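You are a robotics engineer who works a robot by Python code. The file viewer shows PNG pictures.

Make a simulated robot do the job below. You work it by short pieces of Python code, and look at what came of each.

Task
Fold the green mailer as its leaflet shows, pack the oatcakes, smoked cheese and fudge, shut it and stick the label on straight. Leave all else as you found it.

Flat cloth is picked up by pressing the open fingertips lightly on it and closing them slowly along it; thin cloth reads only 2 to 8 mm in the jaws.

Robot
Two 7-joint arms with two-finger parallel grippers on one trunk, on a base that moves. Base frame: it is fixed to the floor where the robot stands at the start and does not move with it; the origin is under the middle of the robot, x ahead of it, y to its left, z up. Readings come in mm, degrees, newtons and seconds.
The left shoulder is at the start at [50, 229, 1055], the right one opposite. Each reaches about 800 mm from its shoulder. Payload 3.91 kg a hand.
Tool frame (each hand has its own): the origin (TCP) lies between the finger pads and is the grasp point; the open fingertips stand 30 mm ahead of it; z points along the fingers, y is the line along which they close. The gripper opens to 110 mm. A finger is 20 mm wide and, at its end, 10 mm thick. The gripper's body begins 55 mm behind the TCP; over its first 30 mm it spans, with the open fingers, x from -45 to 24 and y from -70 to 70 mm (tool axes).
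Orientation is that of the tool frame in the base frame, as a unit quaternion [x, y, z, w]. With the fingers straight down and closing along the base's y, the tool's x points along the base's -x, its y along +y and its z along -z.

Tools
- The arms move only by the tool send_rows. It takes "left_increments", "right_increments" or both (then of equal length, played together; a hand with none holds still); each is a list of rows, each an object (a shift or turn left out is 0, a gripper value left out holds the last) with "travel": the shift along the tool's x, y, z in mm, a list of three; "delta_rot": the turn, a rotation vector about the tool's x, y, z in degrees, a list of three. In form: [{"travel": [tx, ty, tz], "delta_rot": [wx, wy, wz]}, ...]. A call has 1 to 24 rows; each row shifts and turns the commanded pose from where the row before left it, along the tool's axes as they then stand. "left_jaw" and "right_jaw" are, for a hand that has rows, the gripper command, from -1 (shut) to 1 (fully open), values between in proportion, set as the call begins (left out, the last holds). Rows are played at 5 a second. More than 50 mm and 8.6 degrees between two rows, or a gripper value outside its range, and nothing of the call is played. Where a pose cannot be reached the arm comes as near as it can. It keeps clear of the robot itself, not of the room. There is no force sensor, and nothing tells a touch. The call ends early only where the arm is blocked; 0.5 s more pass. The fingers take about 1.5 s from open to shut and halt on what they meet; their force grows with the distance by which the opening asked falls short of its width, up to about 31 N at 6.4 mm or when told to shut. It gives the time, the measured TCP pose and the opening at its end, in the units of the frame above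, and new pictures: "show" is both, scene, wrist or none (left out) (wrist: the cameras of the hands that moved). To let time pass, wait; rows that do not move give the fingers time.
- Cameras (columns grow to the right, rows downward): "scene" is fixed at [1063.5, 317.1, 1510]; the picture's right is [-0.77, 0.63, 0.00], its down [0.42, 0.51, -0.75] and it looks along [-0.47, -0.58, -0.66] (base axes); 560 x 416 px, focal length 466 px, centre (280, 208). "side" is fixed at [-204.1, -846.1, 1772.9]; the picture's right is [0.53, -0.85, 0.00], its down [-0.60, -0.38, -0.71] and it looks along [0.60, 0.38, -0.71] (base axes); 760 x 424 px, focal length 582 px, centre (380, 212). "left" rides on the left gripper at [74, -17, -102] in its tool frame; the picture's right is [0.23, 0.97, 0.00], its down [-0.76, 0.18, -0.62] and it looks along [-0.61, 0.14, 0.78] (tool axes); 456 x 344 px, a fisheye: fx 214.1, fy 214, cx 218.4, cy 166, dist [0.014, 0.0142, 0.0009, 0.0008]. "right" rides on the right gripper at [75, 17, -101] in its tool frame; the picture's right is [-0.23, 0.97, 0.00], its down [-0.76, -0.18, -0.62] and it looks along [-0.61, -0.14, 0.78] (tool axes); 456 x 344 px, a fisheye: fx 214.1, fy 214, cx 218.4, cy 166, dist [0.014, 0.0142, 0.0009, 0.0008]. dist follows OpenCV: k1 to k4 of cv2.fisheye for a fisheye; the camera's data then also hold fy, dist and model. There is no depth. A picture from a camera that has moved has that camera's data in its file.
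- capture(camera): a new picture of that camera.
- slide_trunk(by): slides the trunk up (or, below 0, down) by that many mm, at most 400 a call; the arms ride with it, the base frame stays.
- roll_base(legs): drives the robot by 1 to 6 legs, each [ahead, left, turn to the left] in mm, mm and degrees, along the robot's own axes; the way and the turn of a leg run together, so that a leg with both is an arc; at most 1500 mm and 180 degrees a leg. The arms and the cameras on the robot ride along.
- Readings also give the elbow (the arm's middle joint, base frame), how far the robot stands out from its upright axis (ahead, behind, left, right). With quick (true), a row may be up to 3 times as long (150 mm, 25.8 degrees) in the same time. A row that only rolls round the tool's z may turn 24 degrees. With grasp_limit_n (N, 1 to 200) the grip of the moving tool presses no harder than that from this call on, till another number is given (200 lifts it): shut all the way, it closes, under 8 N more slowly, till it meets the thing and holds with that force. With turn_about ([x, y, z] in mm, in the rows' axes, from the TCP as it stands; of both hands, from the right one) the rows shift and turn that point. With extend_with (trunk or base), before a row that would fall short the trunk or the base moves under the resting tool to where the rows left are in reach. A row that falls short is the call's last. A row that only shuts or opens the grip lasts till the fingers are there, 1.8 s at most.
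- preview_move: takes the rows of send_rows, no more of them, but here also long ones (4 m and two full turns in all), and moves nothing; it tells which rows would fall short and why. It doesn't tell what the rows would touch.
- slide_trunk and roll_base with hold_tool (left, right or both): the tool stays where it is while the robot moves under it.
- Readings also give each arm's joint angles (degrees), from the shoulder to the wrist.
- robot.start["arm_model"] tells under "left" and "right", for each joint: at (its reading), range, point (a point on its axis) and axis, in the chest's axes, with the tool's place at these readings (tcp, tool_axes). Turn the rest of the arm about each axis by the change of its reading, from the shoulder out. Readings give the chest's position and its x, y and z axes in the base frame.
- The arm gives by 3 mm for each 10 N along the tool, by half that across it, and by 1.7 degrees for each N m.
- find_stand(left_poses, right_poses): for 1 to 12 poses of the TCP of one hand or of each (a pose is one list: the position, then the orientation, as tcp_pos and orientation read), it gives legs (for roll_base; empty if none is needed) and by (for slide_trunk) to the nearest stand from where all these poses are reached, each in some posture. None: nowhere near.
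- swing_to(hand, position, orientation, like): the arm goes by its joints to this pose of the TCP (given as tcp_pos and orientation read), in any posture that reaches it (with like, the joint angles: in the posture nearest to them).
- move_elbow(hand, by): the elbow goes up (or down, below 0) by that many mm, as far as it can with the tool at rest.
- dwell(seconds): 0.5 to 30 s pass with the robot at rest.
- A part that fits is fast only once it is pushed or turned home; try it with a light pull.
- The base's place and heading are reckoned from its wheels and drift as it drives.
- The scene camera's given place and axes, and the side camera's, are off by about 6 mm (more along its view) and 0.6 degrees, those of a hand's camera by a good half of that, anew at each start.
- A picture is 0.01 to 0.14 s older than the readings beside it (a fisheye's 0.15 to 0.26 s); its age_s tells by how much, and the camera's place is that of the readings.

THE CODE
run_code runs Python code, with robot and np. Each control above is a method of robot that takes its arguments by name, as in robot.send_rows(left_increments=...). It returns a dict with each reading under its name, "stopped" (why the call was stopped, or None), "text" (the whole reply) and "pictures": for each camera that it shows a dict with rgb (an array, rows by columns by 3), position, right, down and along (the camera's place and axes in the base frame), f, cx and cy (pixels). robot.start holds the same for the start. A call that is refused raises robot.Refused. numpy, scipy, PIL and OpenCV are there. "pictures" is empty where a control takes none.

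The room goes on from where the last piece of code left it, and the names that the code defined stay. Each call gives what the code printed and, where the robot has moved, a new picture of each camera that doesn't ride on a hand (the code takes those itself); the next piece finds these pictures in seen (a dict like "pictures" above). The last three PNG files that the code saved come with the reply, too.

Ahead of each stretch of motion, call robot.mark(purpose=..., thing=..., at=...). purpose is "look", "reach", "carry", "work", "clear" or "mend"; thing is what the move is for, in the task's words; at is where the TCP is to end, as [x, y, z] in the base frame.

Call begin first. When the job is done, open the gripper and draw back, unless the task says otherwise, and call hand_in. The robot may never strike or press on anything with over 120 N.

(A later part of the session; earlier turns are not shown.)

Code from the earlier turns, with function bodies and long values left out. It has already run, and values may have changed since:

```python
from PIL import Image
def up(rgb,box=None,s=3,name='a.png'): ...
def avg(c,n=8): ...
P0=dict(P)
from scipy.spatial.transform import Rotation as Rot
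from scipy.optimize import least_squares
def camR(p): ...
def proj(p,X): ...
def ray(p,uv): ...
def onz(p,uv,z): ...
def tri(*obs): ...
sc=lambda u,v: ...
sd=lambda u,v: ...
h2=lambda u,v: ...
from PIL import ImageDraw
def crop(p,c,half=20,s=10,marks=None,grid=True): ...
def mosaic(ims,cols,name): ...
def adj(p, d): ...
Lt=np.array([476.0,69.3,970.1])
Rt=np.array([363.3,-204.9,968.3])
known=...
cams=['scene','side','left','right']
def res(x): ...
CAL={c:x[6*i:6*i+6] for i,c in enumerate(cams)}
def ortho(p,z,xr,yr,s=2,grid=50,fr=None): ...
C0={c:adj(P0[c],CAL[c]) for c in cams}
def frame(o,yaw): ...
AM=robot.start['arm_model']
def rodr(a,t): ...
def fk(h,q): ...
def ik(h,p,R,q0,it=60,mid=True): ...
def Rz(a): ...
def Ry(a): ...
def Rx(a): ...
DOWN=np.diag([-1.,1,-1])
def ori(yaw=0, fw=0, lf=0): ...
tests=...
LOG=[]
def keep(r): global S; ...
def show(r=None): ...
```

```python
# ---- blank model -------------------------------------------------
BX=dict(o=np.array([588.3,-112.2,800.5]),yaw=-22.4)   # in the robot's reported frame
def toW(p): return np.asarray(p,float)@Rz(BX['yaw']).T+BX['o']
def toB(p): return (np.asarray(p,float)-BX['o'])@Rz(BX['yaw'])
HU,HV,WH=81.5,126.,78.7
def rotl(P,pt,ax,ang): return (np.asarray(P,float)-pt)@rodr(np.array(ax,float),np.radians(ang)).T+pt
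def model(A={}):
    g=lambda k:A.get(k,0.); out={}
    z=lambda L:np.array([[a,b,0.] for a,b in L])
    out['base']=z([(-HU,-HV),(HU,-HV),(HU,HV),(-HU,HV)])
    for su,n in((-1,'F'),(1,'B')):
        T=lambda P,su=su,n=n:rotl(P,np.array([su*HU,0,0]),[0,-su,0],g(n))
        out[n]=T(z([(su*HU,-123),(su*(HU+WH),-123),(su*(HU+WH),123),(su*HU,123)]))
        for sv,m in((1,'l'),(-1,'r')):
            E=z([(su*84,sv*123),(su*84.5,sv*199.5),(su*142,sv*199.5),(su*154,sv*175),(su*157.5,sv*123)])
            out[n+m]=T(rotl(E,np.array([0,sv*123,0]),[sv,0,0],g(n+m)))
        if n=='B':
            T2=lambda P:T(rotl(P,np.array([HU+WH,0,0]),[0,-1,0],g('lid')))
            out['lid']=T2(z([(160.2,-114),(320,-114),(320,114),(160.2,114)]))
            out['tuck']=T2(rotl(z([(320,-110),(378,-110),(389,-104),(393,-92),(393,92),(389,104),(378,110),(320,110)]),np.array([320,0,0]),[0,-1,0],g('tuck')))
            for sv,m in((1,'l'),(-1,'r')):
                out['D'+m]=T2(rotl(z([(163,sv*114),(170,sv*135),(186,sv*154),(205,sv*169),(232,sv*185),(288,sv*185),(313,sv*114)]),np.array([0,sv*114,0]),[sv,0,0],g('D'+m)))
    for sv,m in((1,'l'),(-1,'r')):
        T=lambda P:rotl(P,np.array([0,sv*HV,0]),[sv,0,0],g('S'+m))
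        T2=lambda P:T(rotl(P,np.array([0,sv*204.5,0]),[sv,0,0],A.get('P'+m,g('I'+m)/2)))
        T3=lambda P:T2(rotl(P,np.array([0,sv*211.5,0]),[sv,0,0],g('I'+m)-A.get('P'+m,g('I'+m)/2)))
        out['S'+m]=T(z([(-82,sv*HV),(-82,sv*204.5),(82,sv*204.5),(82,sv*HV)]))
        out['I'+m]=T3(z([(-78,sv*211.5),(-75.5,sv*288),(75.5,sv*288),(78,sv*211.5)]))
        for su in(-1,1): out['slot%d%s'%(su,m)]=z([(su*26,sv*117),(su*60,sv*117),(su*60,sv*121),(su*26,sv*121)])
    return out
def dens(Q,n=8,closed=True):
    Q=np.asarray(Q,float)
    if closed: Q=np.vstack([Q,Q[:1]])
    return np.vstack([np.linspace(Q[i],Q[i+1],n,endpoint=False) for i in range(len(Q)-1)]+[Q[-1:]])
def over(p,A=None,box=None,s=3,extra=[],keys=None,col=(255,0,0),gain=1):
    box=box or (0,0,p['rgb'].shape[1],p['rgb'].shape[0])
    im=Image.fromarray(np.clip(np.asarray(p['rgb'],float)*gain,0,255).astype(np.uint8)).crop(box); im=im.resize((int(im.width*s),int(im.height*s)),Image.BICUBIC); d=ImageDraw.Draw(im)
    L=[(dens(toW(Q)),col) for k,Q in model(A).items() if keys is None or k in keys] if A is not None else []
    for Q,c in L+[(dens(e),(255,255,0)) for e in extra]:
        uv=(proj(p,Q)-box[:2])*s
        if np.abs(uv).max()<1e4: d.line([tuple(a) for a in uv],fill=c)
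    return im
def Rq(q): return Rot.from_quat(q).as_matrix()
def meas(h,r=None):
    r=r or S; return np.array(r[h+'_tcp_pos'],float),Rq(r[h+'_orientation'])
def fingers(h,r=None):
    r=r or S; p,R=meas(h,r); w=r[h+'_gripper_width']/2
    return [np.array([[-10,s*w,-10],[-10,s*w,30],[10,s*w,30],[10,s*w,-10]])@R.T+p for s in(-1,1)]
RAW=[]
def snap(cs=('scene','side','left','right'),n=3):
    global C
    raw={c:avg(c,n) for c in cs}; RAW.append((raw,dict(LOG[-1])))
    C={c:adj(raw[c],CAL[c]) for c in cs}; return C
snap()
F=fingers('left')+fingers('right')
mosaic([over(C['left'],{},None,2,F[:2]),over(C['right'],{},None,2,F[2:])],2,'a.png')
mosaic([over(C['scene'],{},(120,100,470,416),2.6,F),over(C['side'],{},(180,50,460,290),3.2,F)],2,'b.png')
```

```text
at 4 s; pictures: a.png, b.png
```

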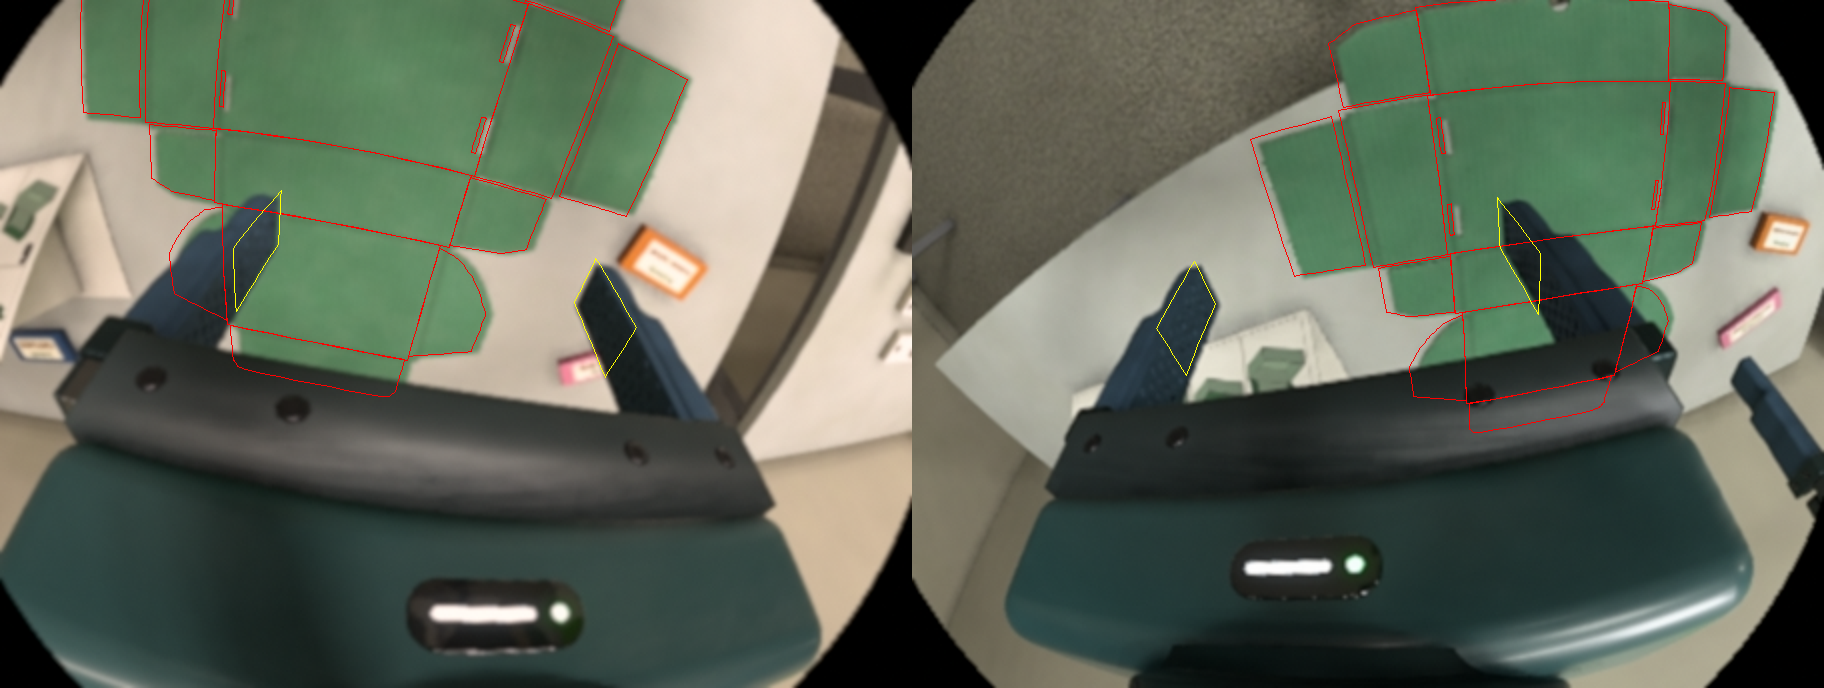

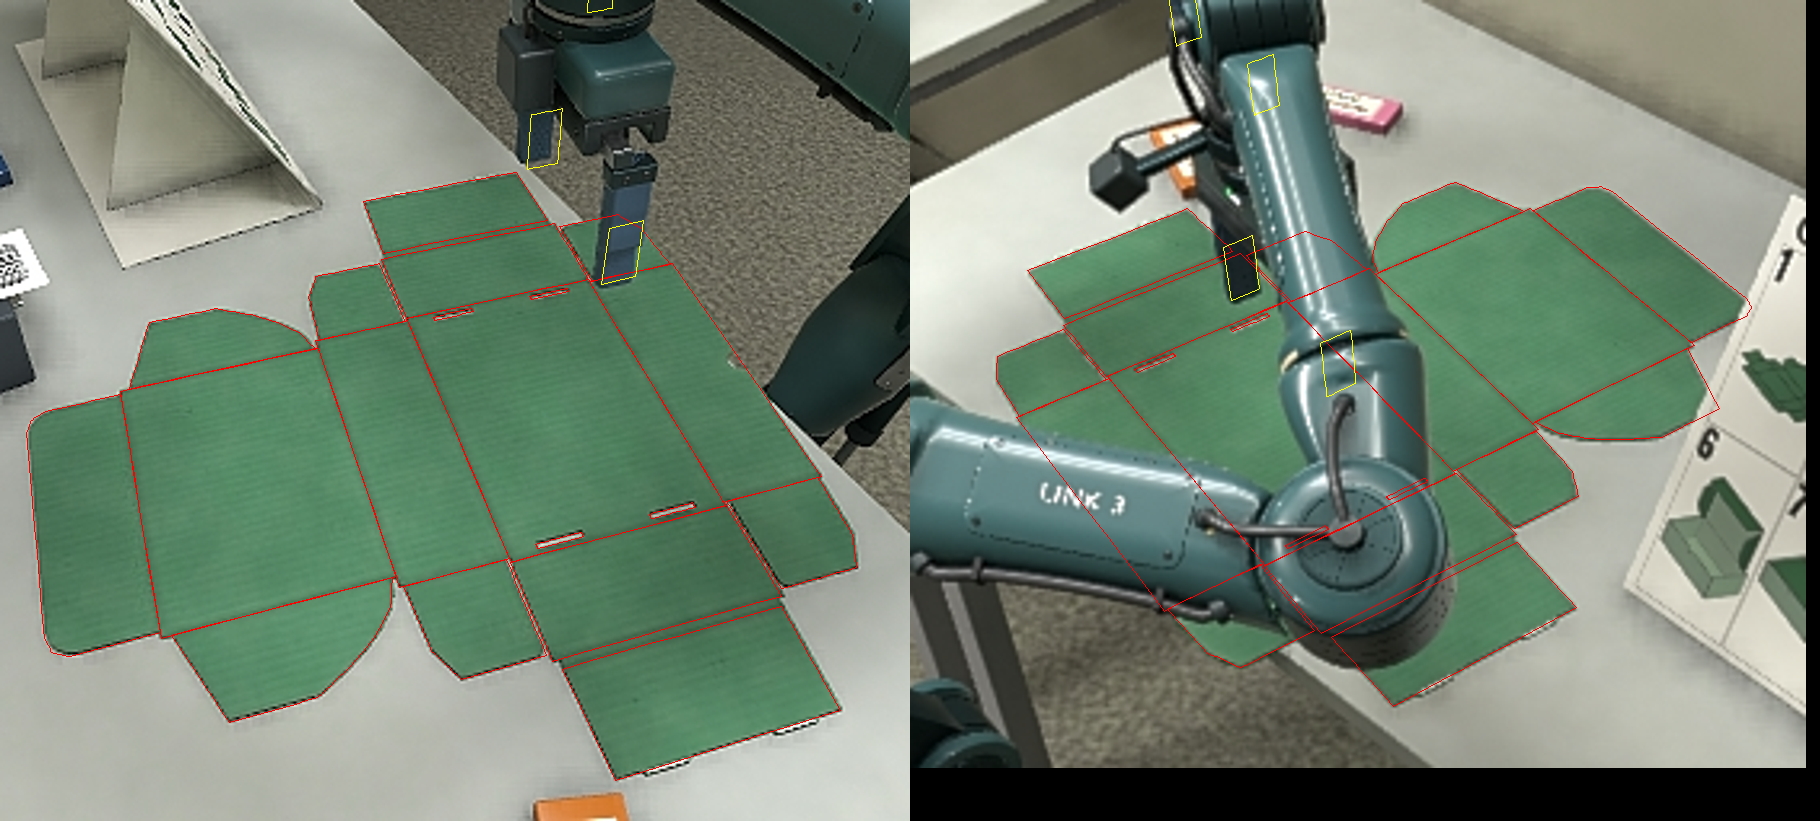

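```python
from scipy.spatial.transform import Slerp
CMD={h:meas(h) for h in('left','right')}
def W(p,R): return toW(p),Rz(BX['yaw'])@R
def Bp(h,cmd=True):
    p,R=CMD[h] if cmd else meas(h); return toB(p),Rz(-BX['yaw'])@R
def at(pt,R,off):  # TCP pose so that tool point off lies at pt
    return np.asarray(pt,float)-R@np.asarray(off,float),R
def jaw(w): return float(np.clip(w/55-1,-1,1))
def dense(start,wps,rnd=0):
    Ps=[start[0]];Rs=[start[1]]
    for p,R in wps:
        p=np.asarray(p,float);p0,R0=Ps[-1],Rs[-1];w=Rot.from_matrix(R0.T@R).as_rotvec()
        n=max(1,int(max(np.linalg.norm(p-p0),np.degrees(np.linalg.norm(w))*5)/1.0))
        for i in range(1,n+1): Ps.append(p0+(p-p0)*i/n);Rs.append(R0@Rot.from_rotvec(w*i/n).as_matrix())
    Ps=np.array(Ps)
    if rnd and len(Ps)>2:
        Q=Ps.copy()
        for i in range(len(Ps)):
            k=min(rnd,i,len(Ps)-1-i); Q[i]=Ps[i-k:i+k+1].mean(0)
        Ps=Q
    return Ps,Rs
def path(h,wps,step=35,n=None,rnd=0,ease=True,start=None,dstep=7.):
    Ps,Rs=dense(start or Bp(h),wps,rnd)
    d=np.r_[0,np.cumsum([max(np.linalg.norm(Ps[i+1]-Ps[i])/step,np.degrees(Rot.from_matrix(Rs[i].T@Rs[i+1]).magnitude())/dstep,1e-9) for i in range(len(Ps)-1)])]
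    n=n or max(1,int(np.ceil(d[-1]+(1 if ease and d[-1]>2 else 0))))
    w=np.ones(n)
    if ease and n>3: w[0]=w[-1]=0.5
    out=[]
    for t in np.cumsum(w)/w.sum()*d[-1]:
        i=min(np.searchsorted(d,t,'right')-1,len(d)-2);f=(t-d[i])/(d[i+1]-d[i])
        out.append((Ps[i]+(Ps[i+1]-Ps[i])*f,Rs[i]@Rot.from_rotvec(Rot.from_matrix(Rs[i].T@Rs[i+1]).as_rotvec()*f).as_matrix()))
    return out
def rows(h,poses):
    p,R=CMD[h];out=[]
    for q in poses:
        p2,R2=W(*q); out.append({'travel':[round(float(a),3) for a in R.T@(p2-p)],'delta_rot':[round(float(a),3) for a in np.degrees(Rot.from_matrix(R.T@R2).as_rotvec())]}); p,R=p2,R2
    return out
def pad(L,R):
    n=max(len(L or []),len(R or []))
    return [None if not X else list(X)+[X[-1]]*(n-len(X)) for X in(L,R)]
def pv(L=None,R=None):
    L,R=pad(L,R);kw={}
    if L: kw['left_increments']=rows('left',L)
    if R: kw['right_increments']=rows('right',R)
    r=robot.preview_move(**kw); print(len(L or R),'rows:',r['text'][:700]); return r
def rep():
    for h in('left','right'):
        p,R=Bp(h,False);pc,Rc=Bp(h)
        print(h,'at',p,'err',p-pc,'rot',np.degrees(Rot.from_matrix(R@Rc.T).as_rotvec()),'w',S[h+'_gripper_width'],'q',np.round(S[h+'_joint angles']))
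    print('t',S['time'],'stopped',S['stopped'],'chest',S['chest position'])
def go(L=None,R=None,lw=None,rw=None,quiet=False,**kw0):
    L,R=pad(L,R);n=len(L or R)
    for i in range(0,n,24):
        kw=dict(kw0)
        for h,X,w in(('left',L,lw),('right',R,rw)):
            if X:
                kw[h+'_increments']=rows(h,X[i:i+24])
                if w is not None: kw[h+'_jaw']=jaw(w)
        keep(robot.send_rows(**kw))
        for h,X in(('left',L),('right',R)):
            if X: CMD[h]=W(*X[i:i+24][-1])
        if S['stopped']: print('STOPPED',S['text'][:600]); rep(); raise RuntimeError('stopped')
    if not quiet: rep()
def mark(purpose,thing,p): robot.mark(purpose=purpose,thing=thing,at=[round(float(a),1) for a in toW(p)])
print(Bp('left')[0],Bp('right')[0])
RF=ori(-90,35); print(RF)
sB=1 if RF[0,1]<0 else -1   # sign of tool y of the rear finger
eB=at((-176,-95,-8),RF,(0,sB*55,8))
print(eB[0])
Rp=path('right',[(eB[0]+[-6,0,70],RF),eB],rnd=40)
Lp=path('left',[((25,70,55),ori())],n=len(Rp))
pv(Lp,Rp)
```

```text
[ 35.   78.9 285. ] [ -72.6 -197.7  282.7]
[[-0.   0.8  0.6]
 [ 1.   0.   0. ]
 [-0.   0.6 -0.8]]
[-135.5  -95.    30.1]
17 rows: right hand would fall short: row 8, 9, 10, 11, 12, 13, 14, 15 (row 8: joint 4 at its end (1 is at the shoulder); short by 4.0 mm and 2.0 degrees; another posture of the arm reaches the last pose; with extend_with the robot looks for a place from which the rows are in reach)
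at 4 s; pictures: scene, side
```

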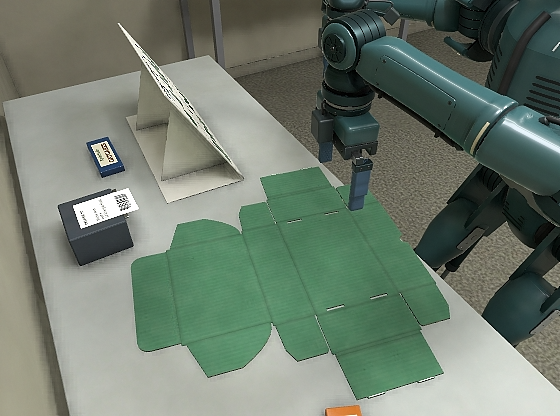

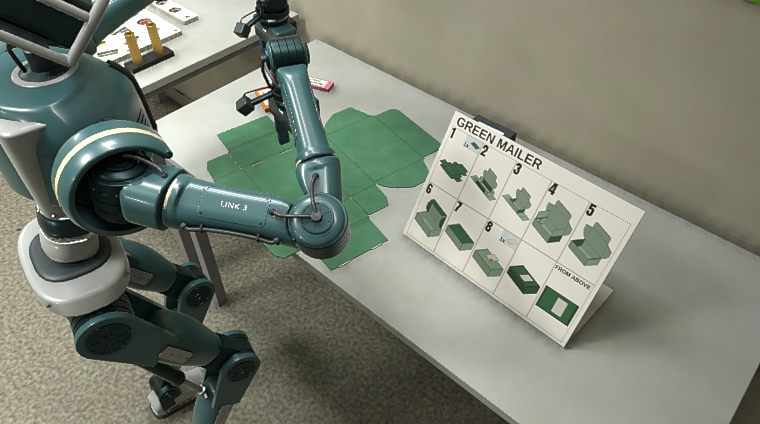

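```python
def ok(L=None,R=None):
    L,R=pad(L,R); n=len(L or R)
    idx=list(range(n)) if n<=24 else sorted(set(np.round(np.linspace(0,n-1,24)).astype(int)))
    r=pv(L and [L[i] for i in idx],R and [R[i] for i in idx]); return 'short' not in r['text']
RF=ori(-90,28)
eB=at((-181,-95,-8),RF,(0,sB*55,8)); print(eB[0])
Rp=path('right',[((-118,-108,110),ori(-75,10)),eB],rnd=40)
Lp=path('left',[((25,70,55),ori())],n=len(Rp))
for p,R in Rp[-6:]: print(p+R@[0,sB*55,30])
if ok(Lp,Rp):
    mark('reach','green mailer, front wall',eB[0]); go(Lp,Rp,lw=70,rw=110)
    snap(); F=fingers('left')+fingers('right')
    mosaic([over(C['left'],{},None,2,F),over(C['right'],{},None,2,F)],2,'a.png')
    mosaic([over(C['scene'],{},(220,100,520,416),3,F),over(C['side'],{},(160,50,440,290),3.2,F)],2,'b.png')
```

```text
[-136.2  -95.    24.9]
[-159.7 -135.7   86.8]
[-165.5 -123.4   68.2]
[-167.5 -114.3   42.3]
[-169.2 -106.4   14.1]
[-170.3  -98.7  -13.7]
[-170.7  -95.   -27.4]
16 rows: every row is in reach
left at [24.7 68.8 56.3] err [-0.3 -1.2  1.3] rot [-0.   0.2  0. ] w 70.0 q [  79.   22.  -98.   89. -100.   78. -112.]
right at [-137.   -95.3   26.2] err [-0.8 -0.3  1.3] rot [ 0.2  0.  -0.1] w 110.0 q [  53.   36. -100.  135. -161.   96.   12.]
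t 7.6 stopped None chest [183.0, 56.6, 1168.6]
at 8 s; pictures: scene, side, a.png, b.png
```

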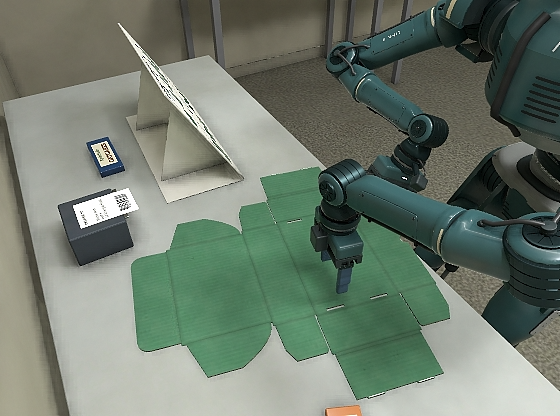

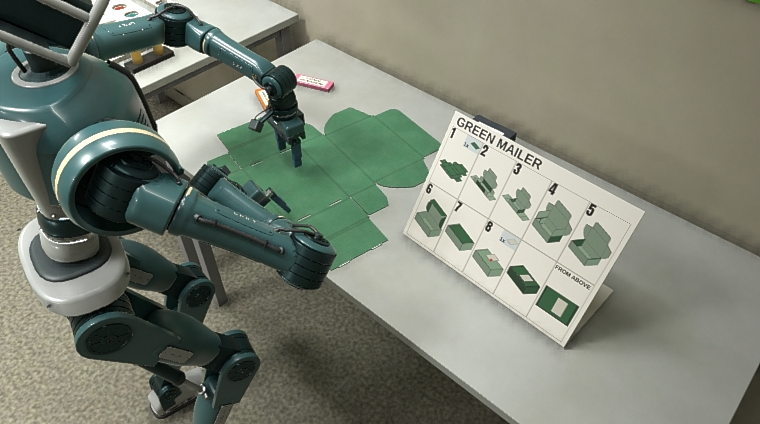

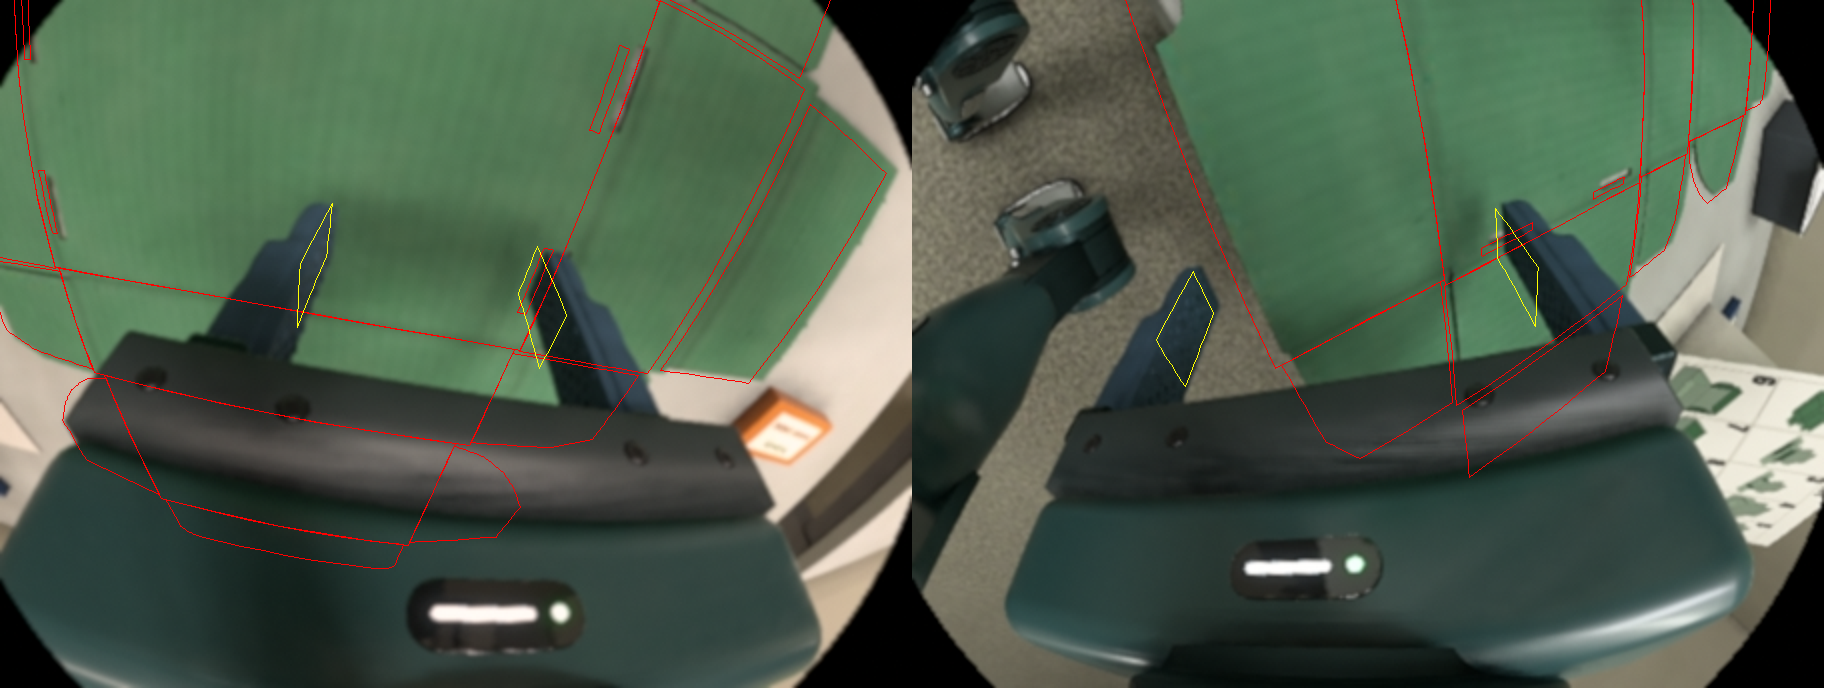

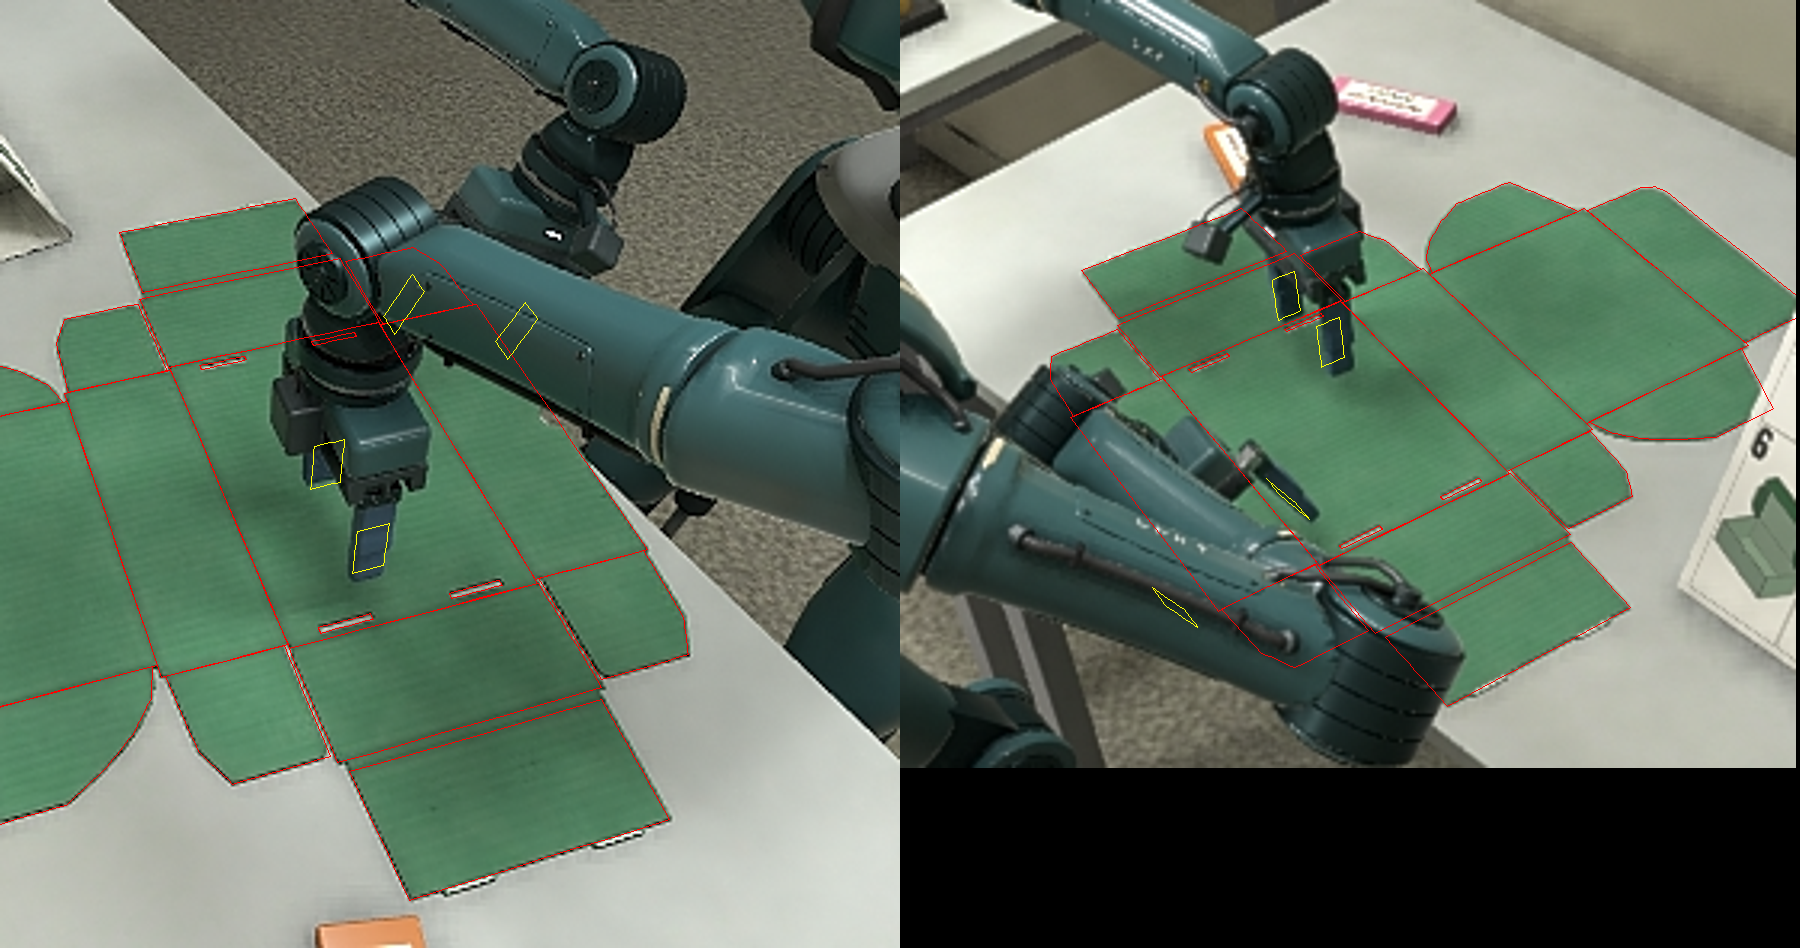

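```python
st={k:v for k,v in robot.start.items() if k not in('pictures','text')}
if len(RAW)==2: RAW.insert(0,(P0,st))
np.set_printoptions(precision=2)
for raw,r in RAW:
    for h in('left','right'):
        p,R=meas(h,r); c=raw[h]
        pf,Rf,_,_=fk(h,r[h+'_joint angles']); A=np.array(r['chest axes']).T
        print(h,R.T@(c['position']-p),np.degrees(Rot.from_matrix((camR(c)@R)).as_rotvec()),'fk-tcp',A@pf+r['chest position']-p)
r=robot.capture(camera='left'); print(r.keys()); print(r['text'])
for h in('left','right'):
    c=RAW[-1][0][h]; p,R=CMD[h]; print(h,'vs cmd',R.T@(c['position']-p),np.degrees(Rot.from_matrix((camR(c)@R)).as_rotvec()))
```

```text
left [  75.9   -17.3  -100.37] [ 32.58  25.63 -73.71] fk-tcp [-0.21  0.13 -0.97]
right [  73.6   15.5 -103.5] [ 27.45  34.5  -98.65] fk-tcp [-0.35 -0.41 -0.12]
left [  74.36  -17.37 -100.81] [ 32.46  25.84 -73.46] fk-tcp [ 0.55 -1.07  0.43]
right [  71.2    17.41 -102.6 ] [ 27.26  34.55 -98.7 ] fk-tcp [ 0.66 -1.03  1.04]
left [  75.71  -15.72 -100.99] [ 32.71  25.59 -73.68] fk-tcp [0.41 2.29 0.4 ]
right [  74.57   18.43 -100.74] [ 27.5   34.5  -98.75] fk-tcp [-0.29  1.05  0.2 ]
dict_keys(['stopped', 'text', 'taken', 'pictures'])
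taken
left vs cmd [  75.57  -16.86 -102.6 ] [ 32.53  25.42 -73.69]
right vs cmd [  73.91   18.55 -102.5 ] [ 27.31  34.45 -98.92]
at 8 s; pictures: none, as the robot has not moved
```

```python
from scipy.ndimage import map_coordinates
def samp(img,uv): return np.stack([map_coordinates(np.asarray(img[...,k],float),[uv[...,1]-.5,uv[...,0]-.5],order=1,mode='nearest') for k in range(3)],-1)
def green(c): return (c[...,1]-0.5*(c[...,0]+c[...,2]))
# outline segments of the flat blank (blank frame), outward normal given
SEG=[]
for sv in(1,-1):
    SEG+=[((-22,sv*288),(22,sv*288),(0,sv),'inner'),((-73,sv*288),(-63,sv*288),(0,sv),'inner'),((63,sv*288),(73,sv*288),(0,sv),'inner')]
    for su in(1,-1):
        SEG+=[((su*77.8,sv*216),(su*75.6,sv*283),(su,0),'innerS'),((su*92,sv*199.5),(su*138,sv*199.5),(0,sv),'ear')]
    SEG+=[((236,sv*185),(284,sv*185),(0,sv),'dust'),((326,sv*110),(372,sv*110),(0,sv),'tuckS'),((-160.2,sv*18),(-160.2,sv*118),(-1,0),'front'),((-157.2,sv*128),(-154.3,sv*170),(-1,0),'earT'),((157.2,sv*138),(154.3,sv*170),(1,0),'earT')]
SEG+=[((393,-85),(393,85),(1,0),'tuck')]
def edges(p,rng=9):
    out=[]
    for a,b,n,nm in SEG:
        a,b,n=np.r_[a,0.],np.r_[b,0.],np.r_[n,0.]
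        for X in np.linspace(a,b,max(2,int(np.linalg.norm(b-a)/9))):
            u0=proj(p,toW(X));u1=proj(p,toW(X+n));t=proj(p,toW(X+(b-a)/np.linalg.norm(b-a)))-u0; t/=np.linalg.norm(t); nn=np.array([-t[1],t[0]]); sc_=nn@(u1-u0); nn*=np.sign(sc_); L=max(5,abs(sc_)*rng)+3
            H_,W_=p['rgb'].shape[:2]
            if not(L<u0[0]<W_-L and L<u0[1]<H_-L): continue
            if p.get('model')=='fisheye' and np.hypot(u0[0]-p['cx'],u0[1]-p['cy'])>215: continue
            s_=np.arange(-L,L,0.25); c=samp(p['rgb'],u0+s_[:,None]*nn); g=green(c)
            if not(g[:4].mean()>28 and c[:4,1].mean()>95 and g[-4:].mean()<12 and c[-4:].mean()>80): continue
            ch=c[:,0] if c[-4:,0].mean()-c[:4,0].mean()>50 else -g
            th=(ch[:4].mean()+ch[-4:].mean())/2; k=np.where((ch[:-1]<th)&(ch[1:]>=th))[0]
            if len(k)!=1: continue
            k=k[0]; s0=s_[k]+0.25*(th-ch[k])/(ch[k+1]-ch[k])
            # silhouette: lower edge if the camera sees the cut face
            low=(np.asarray(p['position'])-toW(X))@(Rz(BX['yaw'])@n)>0
            out.append((X,n,nm,u0+s0*nn,nn,low))
    return out
OBS=[]
for i,(raw,r) in enumerate(RAW):
    for c in cams:
        if c in('scene','side') and i==1: continue
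        e=edges(adj(raw[c],CAL[c])); OBS.append((i,c,raw[c],e)); print(i,c,len(e))
names=['inner','innerS','ear','dust','tuckS','front','earT','tuck']
def unpack(x):
    return dict(cal={c:x[6*i:6*i+6] for i,c in enumerate(cams)},b=x[24:28],dr=x[28:31],dim=dict(zip(names,x[31:39])),t=x[39],fin=x[40:42],nz=x[42:].reshape(-1,3))
def res2(x,det=False):
    U=unpack(x); r=[]
    for i,c in enumerate(cams):
        k=1 if i<2 else .55
        r+=list(U['cal'][c][:3]/(.45*k))+list(U['cal'][c][3:]/(np.array([4,4,8])*k))
    r+=list(U['dr']/[5,5,.5])+list(x[31:39]/2)+[(U['t']-2)/1]+list(U['fin']/1.0)+list(x[42:]/0.6)
    Rb=Rz(U['b'][3]); j=0
    for i,c,p,e in OBS:
        q=adj(p,U['cal'][c])
        if c in('left','right'): q['position']=q['position']+U['nz'][j]; j+=1
        if not e: continue
        X=np.array([a[0]+a[1]*U['dim'][a[2]]-[0,0,U['t']*a[5]] for a in e])@Rb.T
        if c in('left','right') and i>0: X=X@Rz(U['dr'][2]).T+np.r_[U['dr'][:2],0]
        X=X+U['b'][:3]
        d=((proj(q,X)-np.array([a[3] for a in e]))*np.array([a[4] for a in e])).sum(1)
        if det: print(i,c,len(d),np.round(np.median(np.abs(d)),2))
        r+=list(d/1.0)
    for c,X,uv in known:
        if c in('left','right'):
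            # tool point against the mean mount
            p0=Lt if c=='left' else Rt; T=DOWN.T@(X-p0)+[U['fin'][0],0,U['fin'][1]]
            q=dict(P0[c]); q['position']=MOUNT[c][0]; q['right'],q['down'],q['along']=MOUNT[c][1]
            r+=list((proj(adj(q,U['cal'][c]),T)-uv)/1.0)
        else: r+=list((proj(adj(P0[c],U['cal'][c]),X+DOWN@[U['fin'][0],0,U['fin'][1]])-uv)/0.8)
    return np.array(r)
MOUNT={}
for h in('left','right'):
    MOUNT[h]=(np.mean([meas(h,r)[1].T@(raw[h]['position']-meas(h,r)[0]) for raw,r in RAW],0),Rot.from_matrix([camR(raw[h])@meas(h,r)[1] for raw,r in RAW]).mean().as_matrix())
x0=np.r_[np.concatenate([CAL[c] for c in cams]),588.3,-112.2,800.5,-22.4,0,0,0,np.zeros(8),2,0,0,np.zeros(18)]
s=least_squares(res2,x0,loss='soft_l1'); U=unpack(s.x); print(U); res2(s.x,True)
print(np.sqrt(np.diag(np.linalg.inv(s.jac.T@s.jac)))[:42])
```

```text
0 scene 125
0 side 84
0 left 31
0 right 38
1 left 53
1 right 47
2 scene 100
2 side 67
2 left 16
2 right 15
{'cal': {'scene': array([ 0.27,  0.56, -0.27,  0.29,  7.46,  9.27]), 'side': array([ 0.3 , -0.21, -0.05,  5.75,  0.98, -0.3 ]), 'left': array([ 0.15,  0.11, -0.22, -1.1 ,  5.09,  7.89]), 'right': array([ 0.27,  0.16,  0.24, -0.48,  2.66, -0.42])}, 'b': array([ 586.91, -112.29,  801.72,  -22.21]), 'dr': array([3.08, 3.74, 0.77]), 'dim': {'inner': np.float64(-0.2552848176707216), 'innerS': np.float64(0.1673020985676818), 'ear': np.float64(-0.18403491041749398), 'dust': np.float64(-1.1543612302445496), 'tuckS': np.float64(-0.4042899511480655), 'front': np.float64(-1.0522888969981792), 'earT': np.float64(-0.06019489723073065), 'tuck': np.float64(-1.6103872963219277)}, 't': np.float64(2.338869801924942), 'fin': array([ 0.52, -0.27]), 'nz': array([[ 0.16, -0.06,  0.1 ],
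       [-0.03,  0.18, -0.24],
       [-0.4 ,  0.63,  0.08],
       [ 0.04, -0.13,  0.78],
       [ 0.49, -0.77,  0.03],
       [-0.13,  0.12, -0.37]])}
0 scene 125 0.1
0 side 84 0.08
0 left 31 0.1
0 right 38 0.22
1 left 53 0.18
1 right 47 0.16
2 scene 100 0.1
2 side 67 0.07
2 left 16 0.49
2 right 15 0.42
[0.12 0.14 0.12 2.54 2.17 2.32 0.11 0.15 0.12 3.91 2.72 3.69 0.19 0.14 0.14 0.59 1.05 1.27 0.2  0.14 0.13 0.64 1.1  1.27 1.02 0.67 1.19 0.13 0.9  0.97 0.14
 0.66 0.31 0.49 0.6  0.56 0.51 0.49 1.03 0.89 0.78 0.96]
at 8 s; pictures: none, as the robot has not moved
```

```python
np.set_printoptions(precision=1)
CAL=U['cal']; 
DR=dict(R=Rz(U['dr'][2])); DR['t']=U['b'][:3]+np.r_[U['dr'][:2],0]-DR['R']@U['b'][:3]   # room frame -> reported frame
BX['o']=DR['R']@U['b'][:3]+DR['t']; BX['yaw']=U['b'][3]+U['dr'][2]; print(BX)
def fix(c,p):
    q=adj(p,CAL[c])
    if c in('scene','side'):
        q['position']=DR['R']@q['position']+DR['t']
        for k in('right','down','along'): q[k]=DR['R']@q[k]
    return q
def snap(cs=('scene','side','left','right'),n=3):
    global C
    raw={c:avg(c,n) for c in cs}; RAW.append((raw,dict(LOG[-1])))
    C={c:fix(c,raw[c]) for c in cs}; return C
def camtcp(h):  # TCP from the hand camera's place
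    c=RAW[-1][0][h]; R=camR(c).T@MOUNT[h][1]; return toB(c['position']-R@MOUNT[h][0])
mark('reach','green mailer, base panel',(25,66,27))
go(L=[((24,66,z),ori()) for z in(48,39,33,30,28,27)])
snap(); print(camtcp('left'))
```

```text
{'o': array([ 590. , -108.6,  801.7]), 'yaw': np.float64(-21.439075578693444)}
left at [23.3 65.1 31.3] err [-0.7 -0.9  4.3] rot [0.1 0.1 0.1] w 69.9 q [  77.   21.  -99.   87. -102.   76. -112.]
right at [-139.3  -96.1   24.1] err [-1.3  0.6  0.4] rot [ 0.2  0.  -0.1] w 110.0 q [  53.   36. -100.  135. -161.   96.   12.]
t 8.9 stopped None chest [182.2, 56.4, 1167.9]
[24.  63.9 30.6]
at 9 s; pictures: scene, side
```

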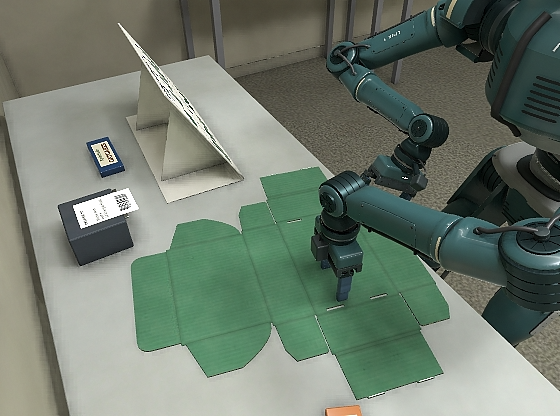

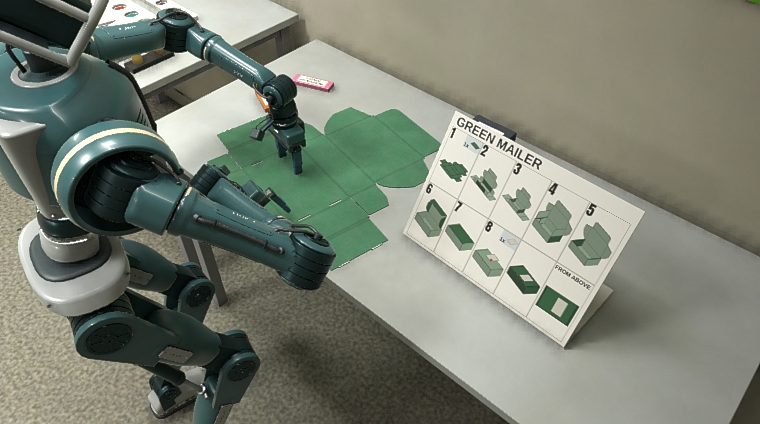

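```python
BX['o'][2]+=0.6
def wallpt(al,r,off=1.5,su=-1):
    a=np.radians(al); return np.array([su*(HU+r*np.cos(a)+off*np.sin(a)),0,-1+r*np.sin(a)-off*np.cos(a)])
def fpose(al,v=-95,R=RF):
    if al<=62: return at(wallpt(al,78.5)+[0,v,0],R,(0,sB*55,8))
    return at(wallpt(al,56.5)+[0,v,0],R,(0,sB*55,30))
Rp=path('right',[fpose(a) for a in range(-4,101,4)],step=12,rnd=4)
if ok(None,Rp):
    mark('work','green mailer, front wall',Rp[-1][0]); go(R=Rp)
    snap(); F=fingers('left')+fingers('right'); A={'F':100}
    mosaic([over(C['left'],A,None,2,F),over(C['right'],A,None,2,F)],2,'a.png')
    mosaic([over(C['scene'],A,(220,100,520,416),3,F),over(C['side'],A,(160,50,440,290),3.2,F)],2,'b.png')
```

```text
14 rows: every row is in reach
left at [26.  65.4 31.3] err [ 2.  -0.6  4.9] rot [-0.1 -0.2  0.5] w 70.0 q [  77.   21.  -99.   87. -102.   76. -112.]
right at [-42.7 -97.1 107.6] err [-4.  -2.1  0.4] rot [-0.6  0.7  0.1] w 110.0 q [  67.   37.  -86.  128. -138.   93.   -2.]
t 12.2 stopped None chest [182.3, 56.0, 1168.2]
at 12 s; pictures: scene, side, a.png, b.png
```

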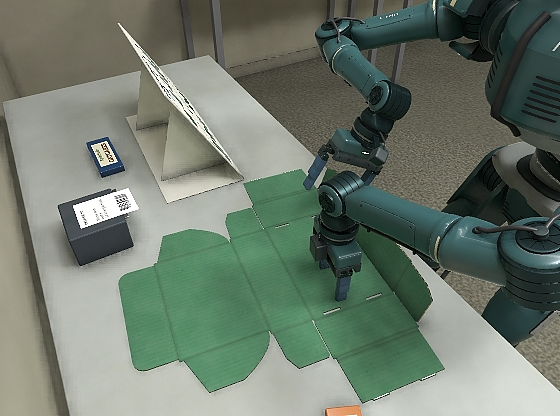

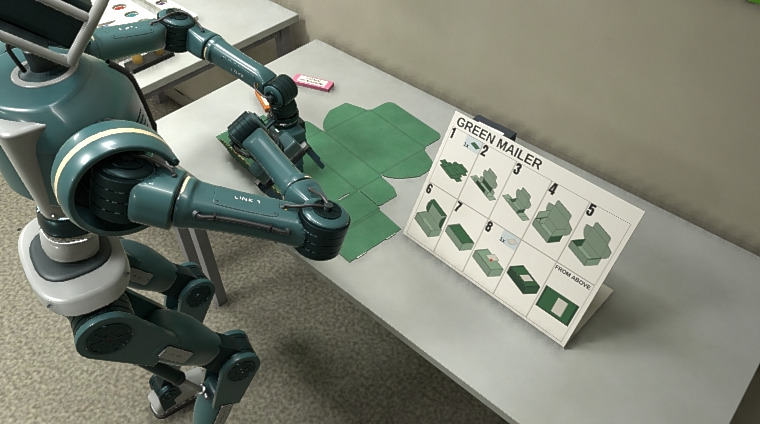

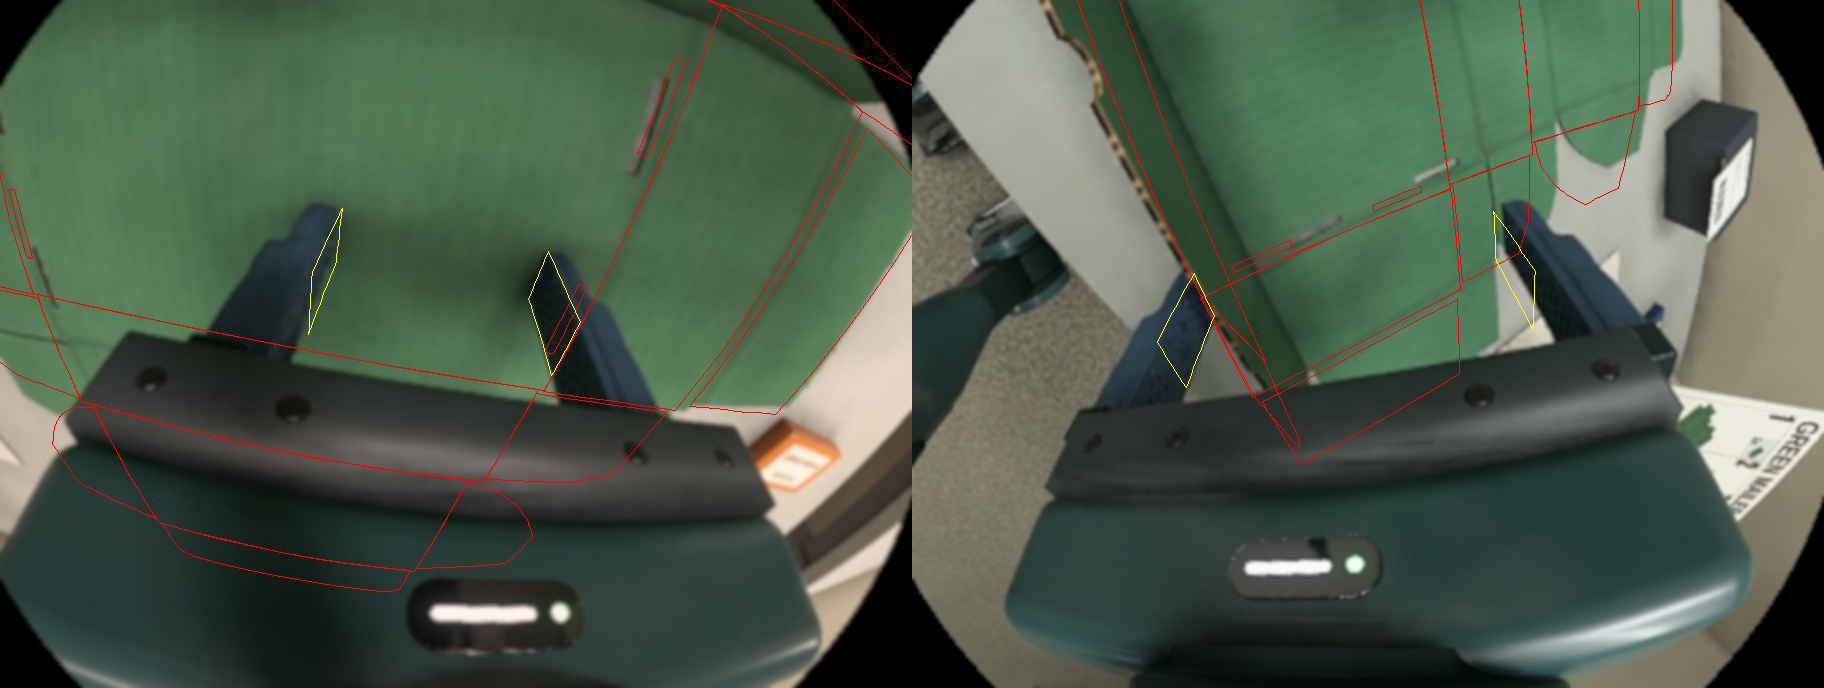

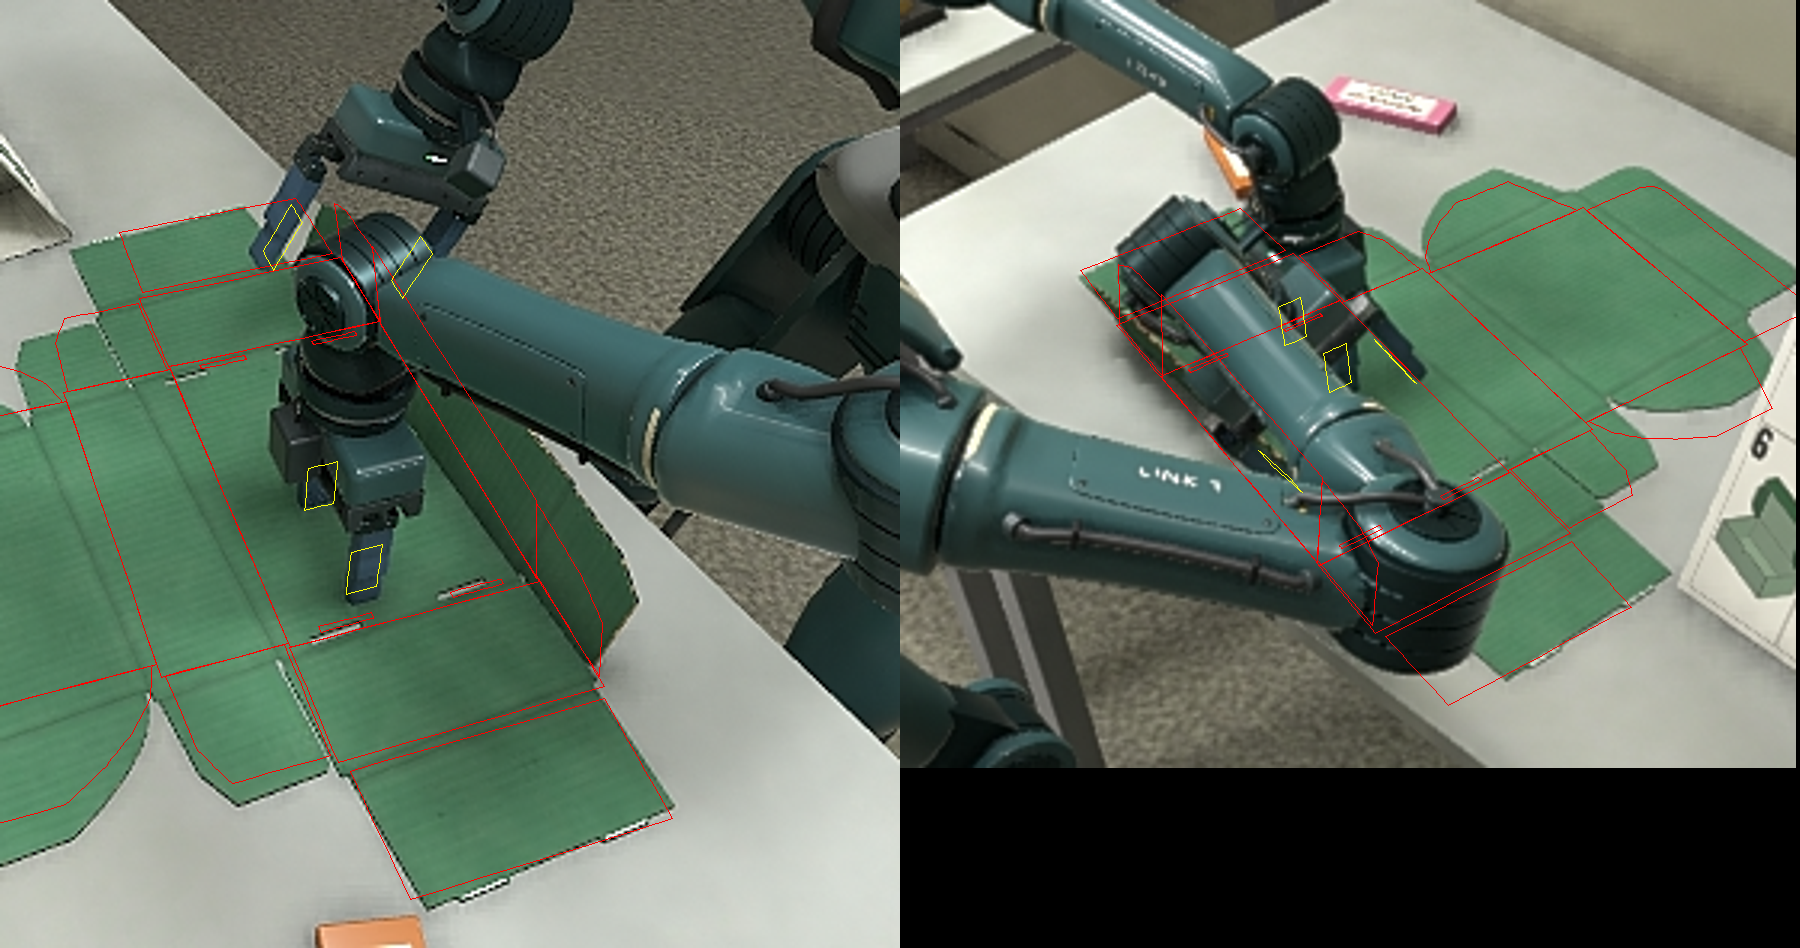

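```python
DIM=U['dim']
def fitpose(cs=('scene','side','left','right'),skip=lambda X,nm:False,rngs=(12,6,3),verbose=True):
    for rng in rngs:
        E=[(C[c],[a for a in edges(C[c],rng) if not skip(a[0],a[2])],1 if c in('scene','side') else .5) for c in cs]
        def f(x):
            r=[]
            for p,e,w in E:
                if not e: continue
                X=np.array([a[0]+a[1]*DIM[a[2]]-[0,0,2.3*a[5]+0.6] for a in e])@Rz(x[2]).T+np.r_[x[:2],BX['o'][2]]
                r+=list(w*((proj(p,X)-np.array([a[3] for a in e]))*np.array([a[4] for a in e])).sum(1))
            return np.array(r)
        s=least_squares(f,np.r_[BX['o'][:2],BX['yaw']],loss='cauchy',f_scale=0.7 if rng<10 else 2)
        BX['o']=np.r_[s.x[:2],BX['o'][2]];BX['yaw']=s.x[2]
    if verbose: print('pose',s.x,[len(e[1]) for e in E],np.round(np.median(np.abs(s.fun)),2))
# first guess: turned about the holding hand
pv_=toW([10,80,0]); BX['o']=pv_+Rz(6)@(BX['o']-pv_); BX['yaw']+=6
fitpose(skip=lambda X,nm:X[0]<-82)
rep()
F=fingers('left')+fingers('right'); A={'F':72}
mosaic([over(C['left'],A,None,2,F),over(C['right'],A,None,2,F)],2,'a.png')
mosaic([over(C['scene'],A,(220,100,520,416),3,F),over(C['side'],A,(160,50,440,290),3.2,F)],2,'b.png')
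def room(p): return DR['R']@np.asarray(p,float)+DR['t']
LEAF=[room(p) for p in([581.7,-426.7,803],[726.6,-458.8,1062],[634.4,-864.9,1062],[490,-833,803],[767,-466,803])]
print(toB(LEAF))
```

```text
pose [ 608.4 -114.   -16.5] [89, 66, 12, 20] 0.11
left at [12.4 62.9 31.3] err [ 1.9 -0.8  4.9] rot [-0.1 -0.2  0.5] w 70.0 q [  77.   21.  -99.   87. -102.   76. -112.]
right at [-70.1 -93.  107.6] err [-4.1 -1.7  0.4] rot [-0.5  0.7  0.1] w 110.0 q [  67.   37.  -86.  128. -138.   93.   -2.]
t 12.2 stopped None chest [182.3, 56.0, 1168.2]
[[  69.  -301.8    0.7]
 [ 216.9 -289.5  259.7]
 [ 249.2 -704.7  259.7]
 [ 101.8 -717.1    0.7]
 [ 257.6 -284.5    0.7]]
at 12 s; pictures: a.png, b.png
```

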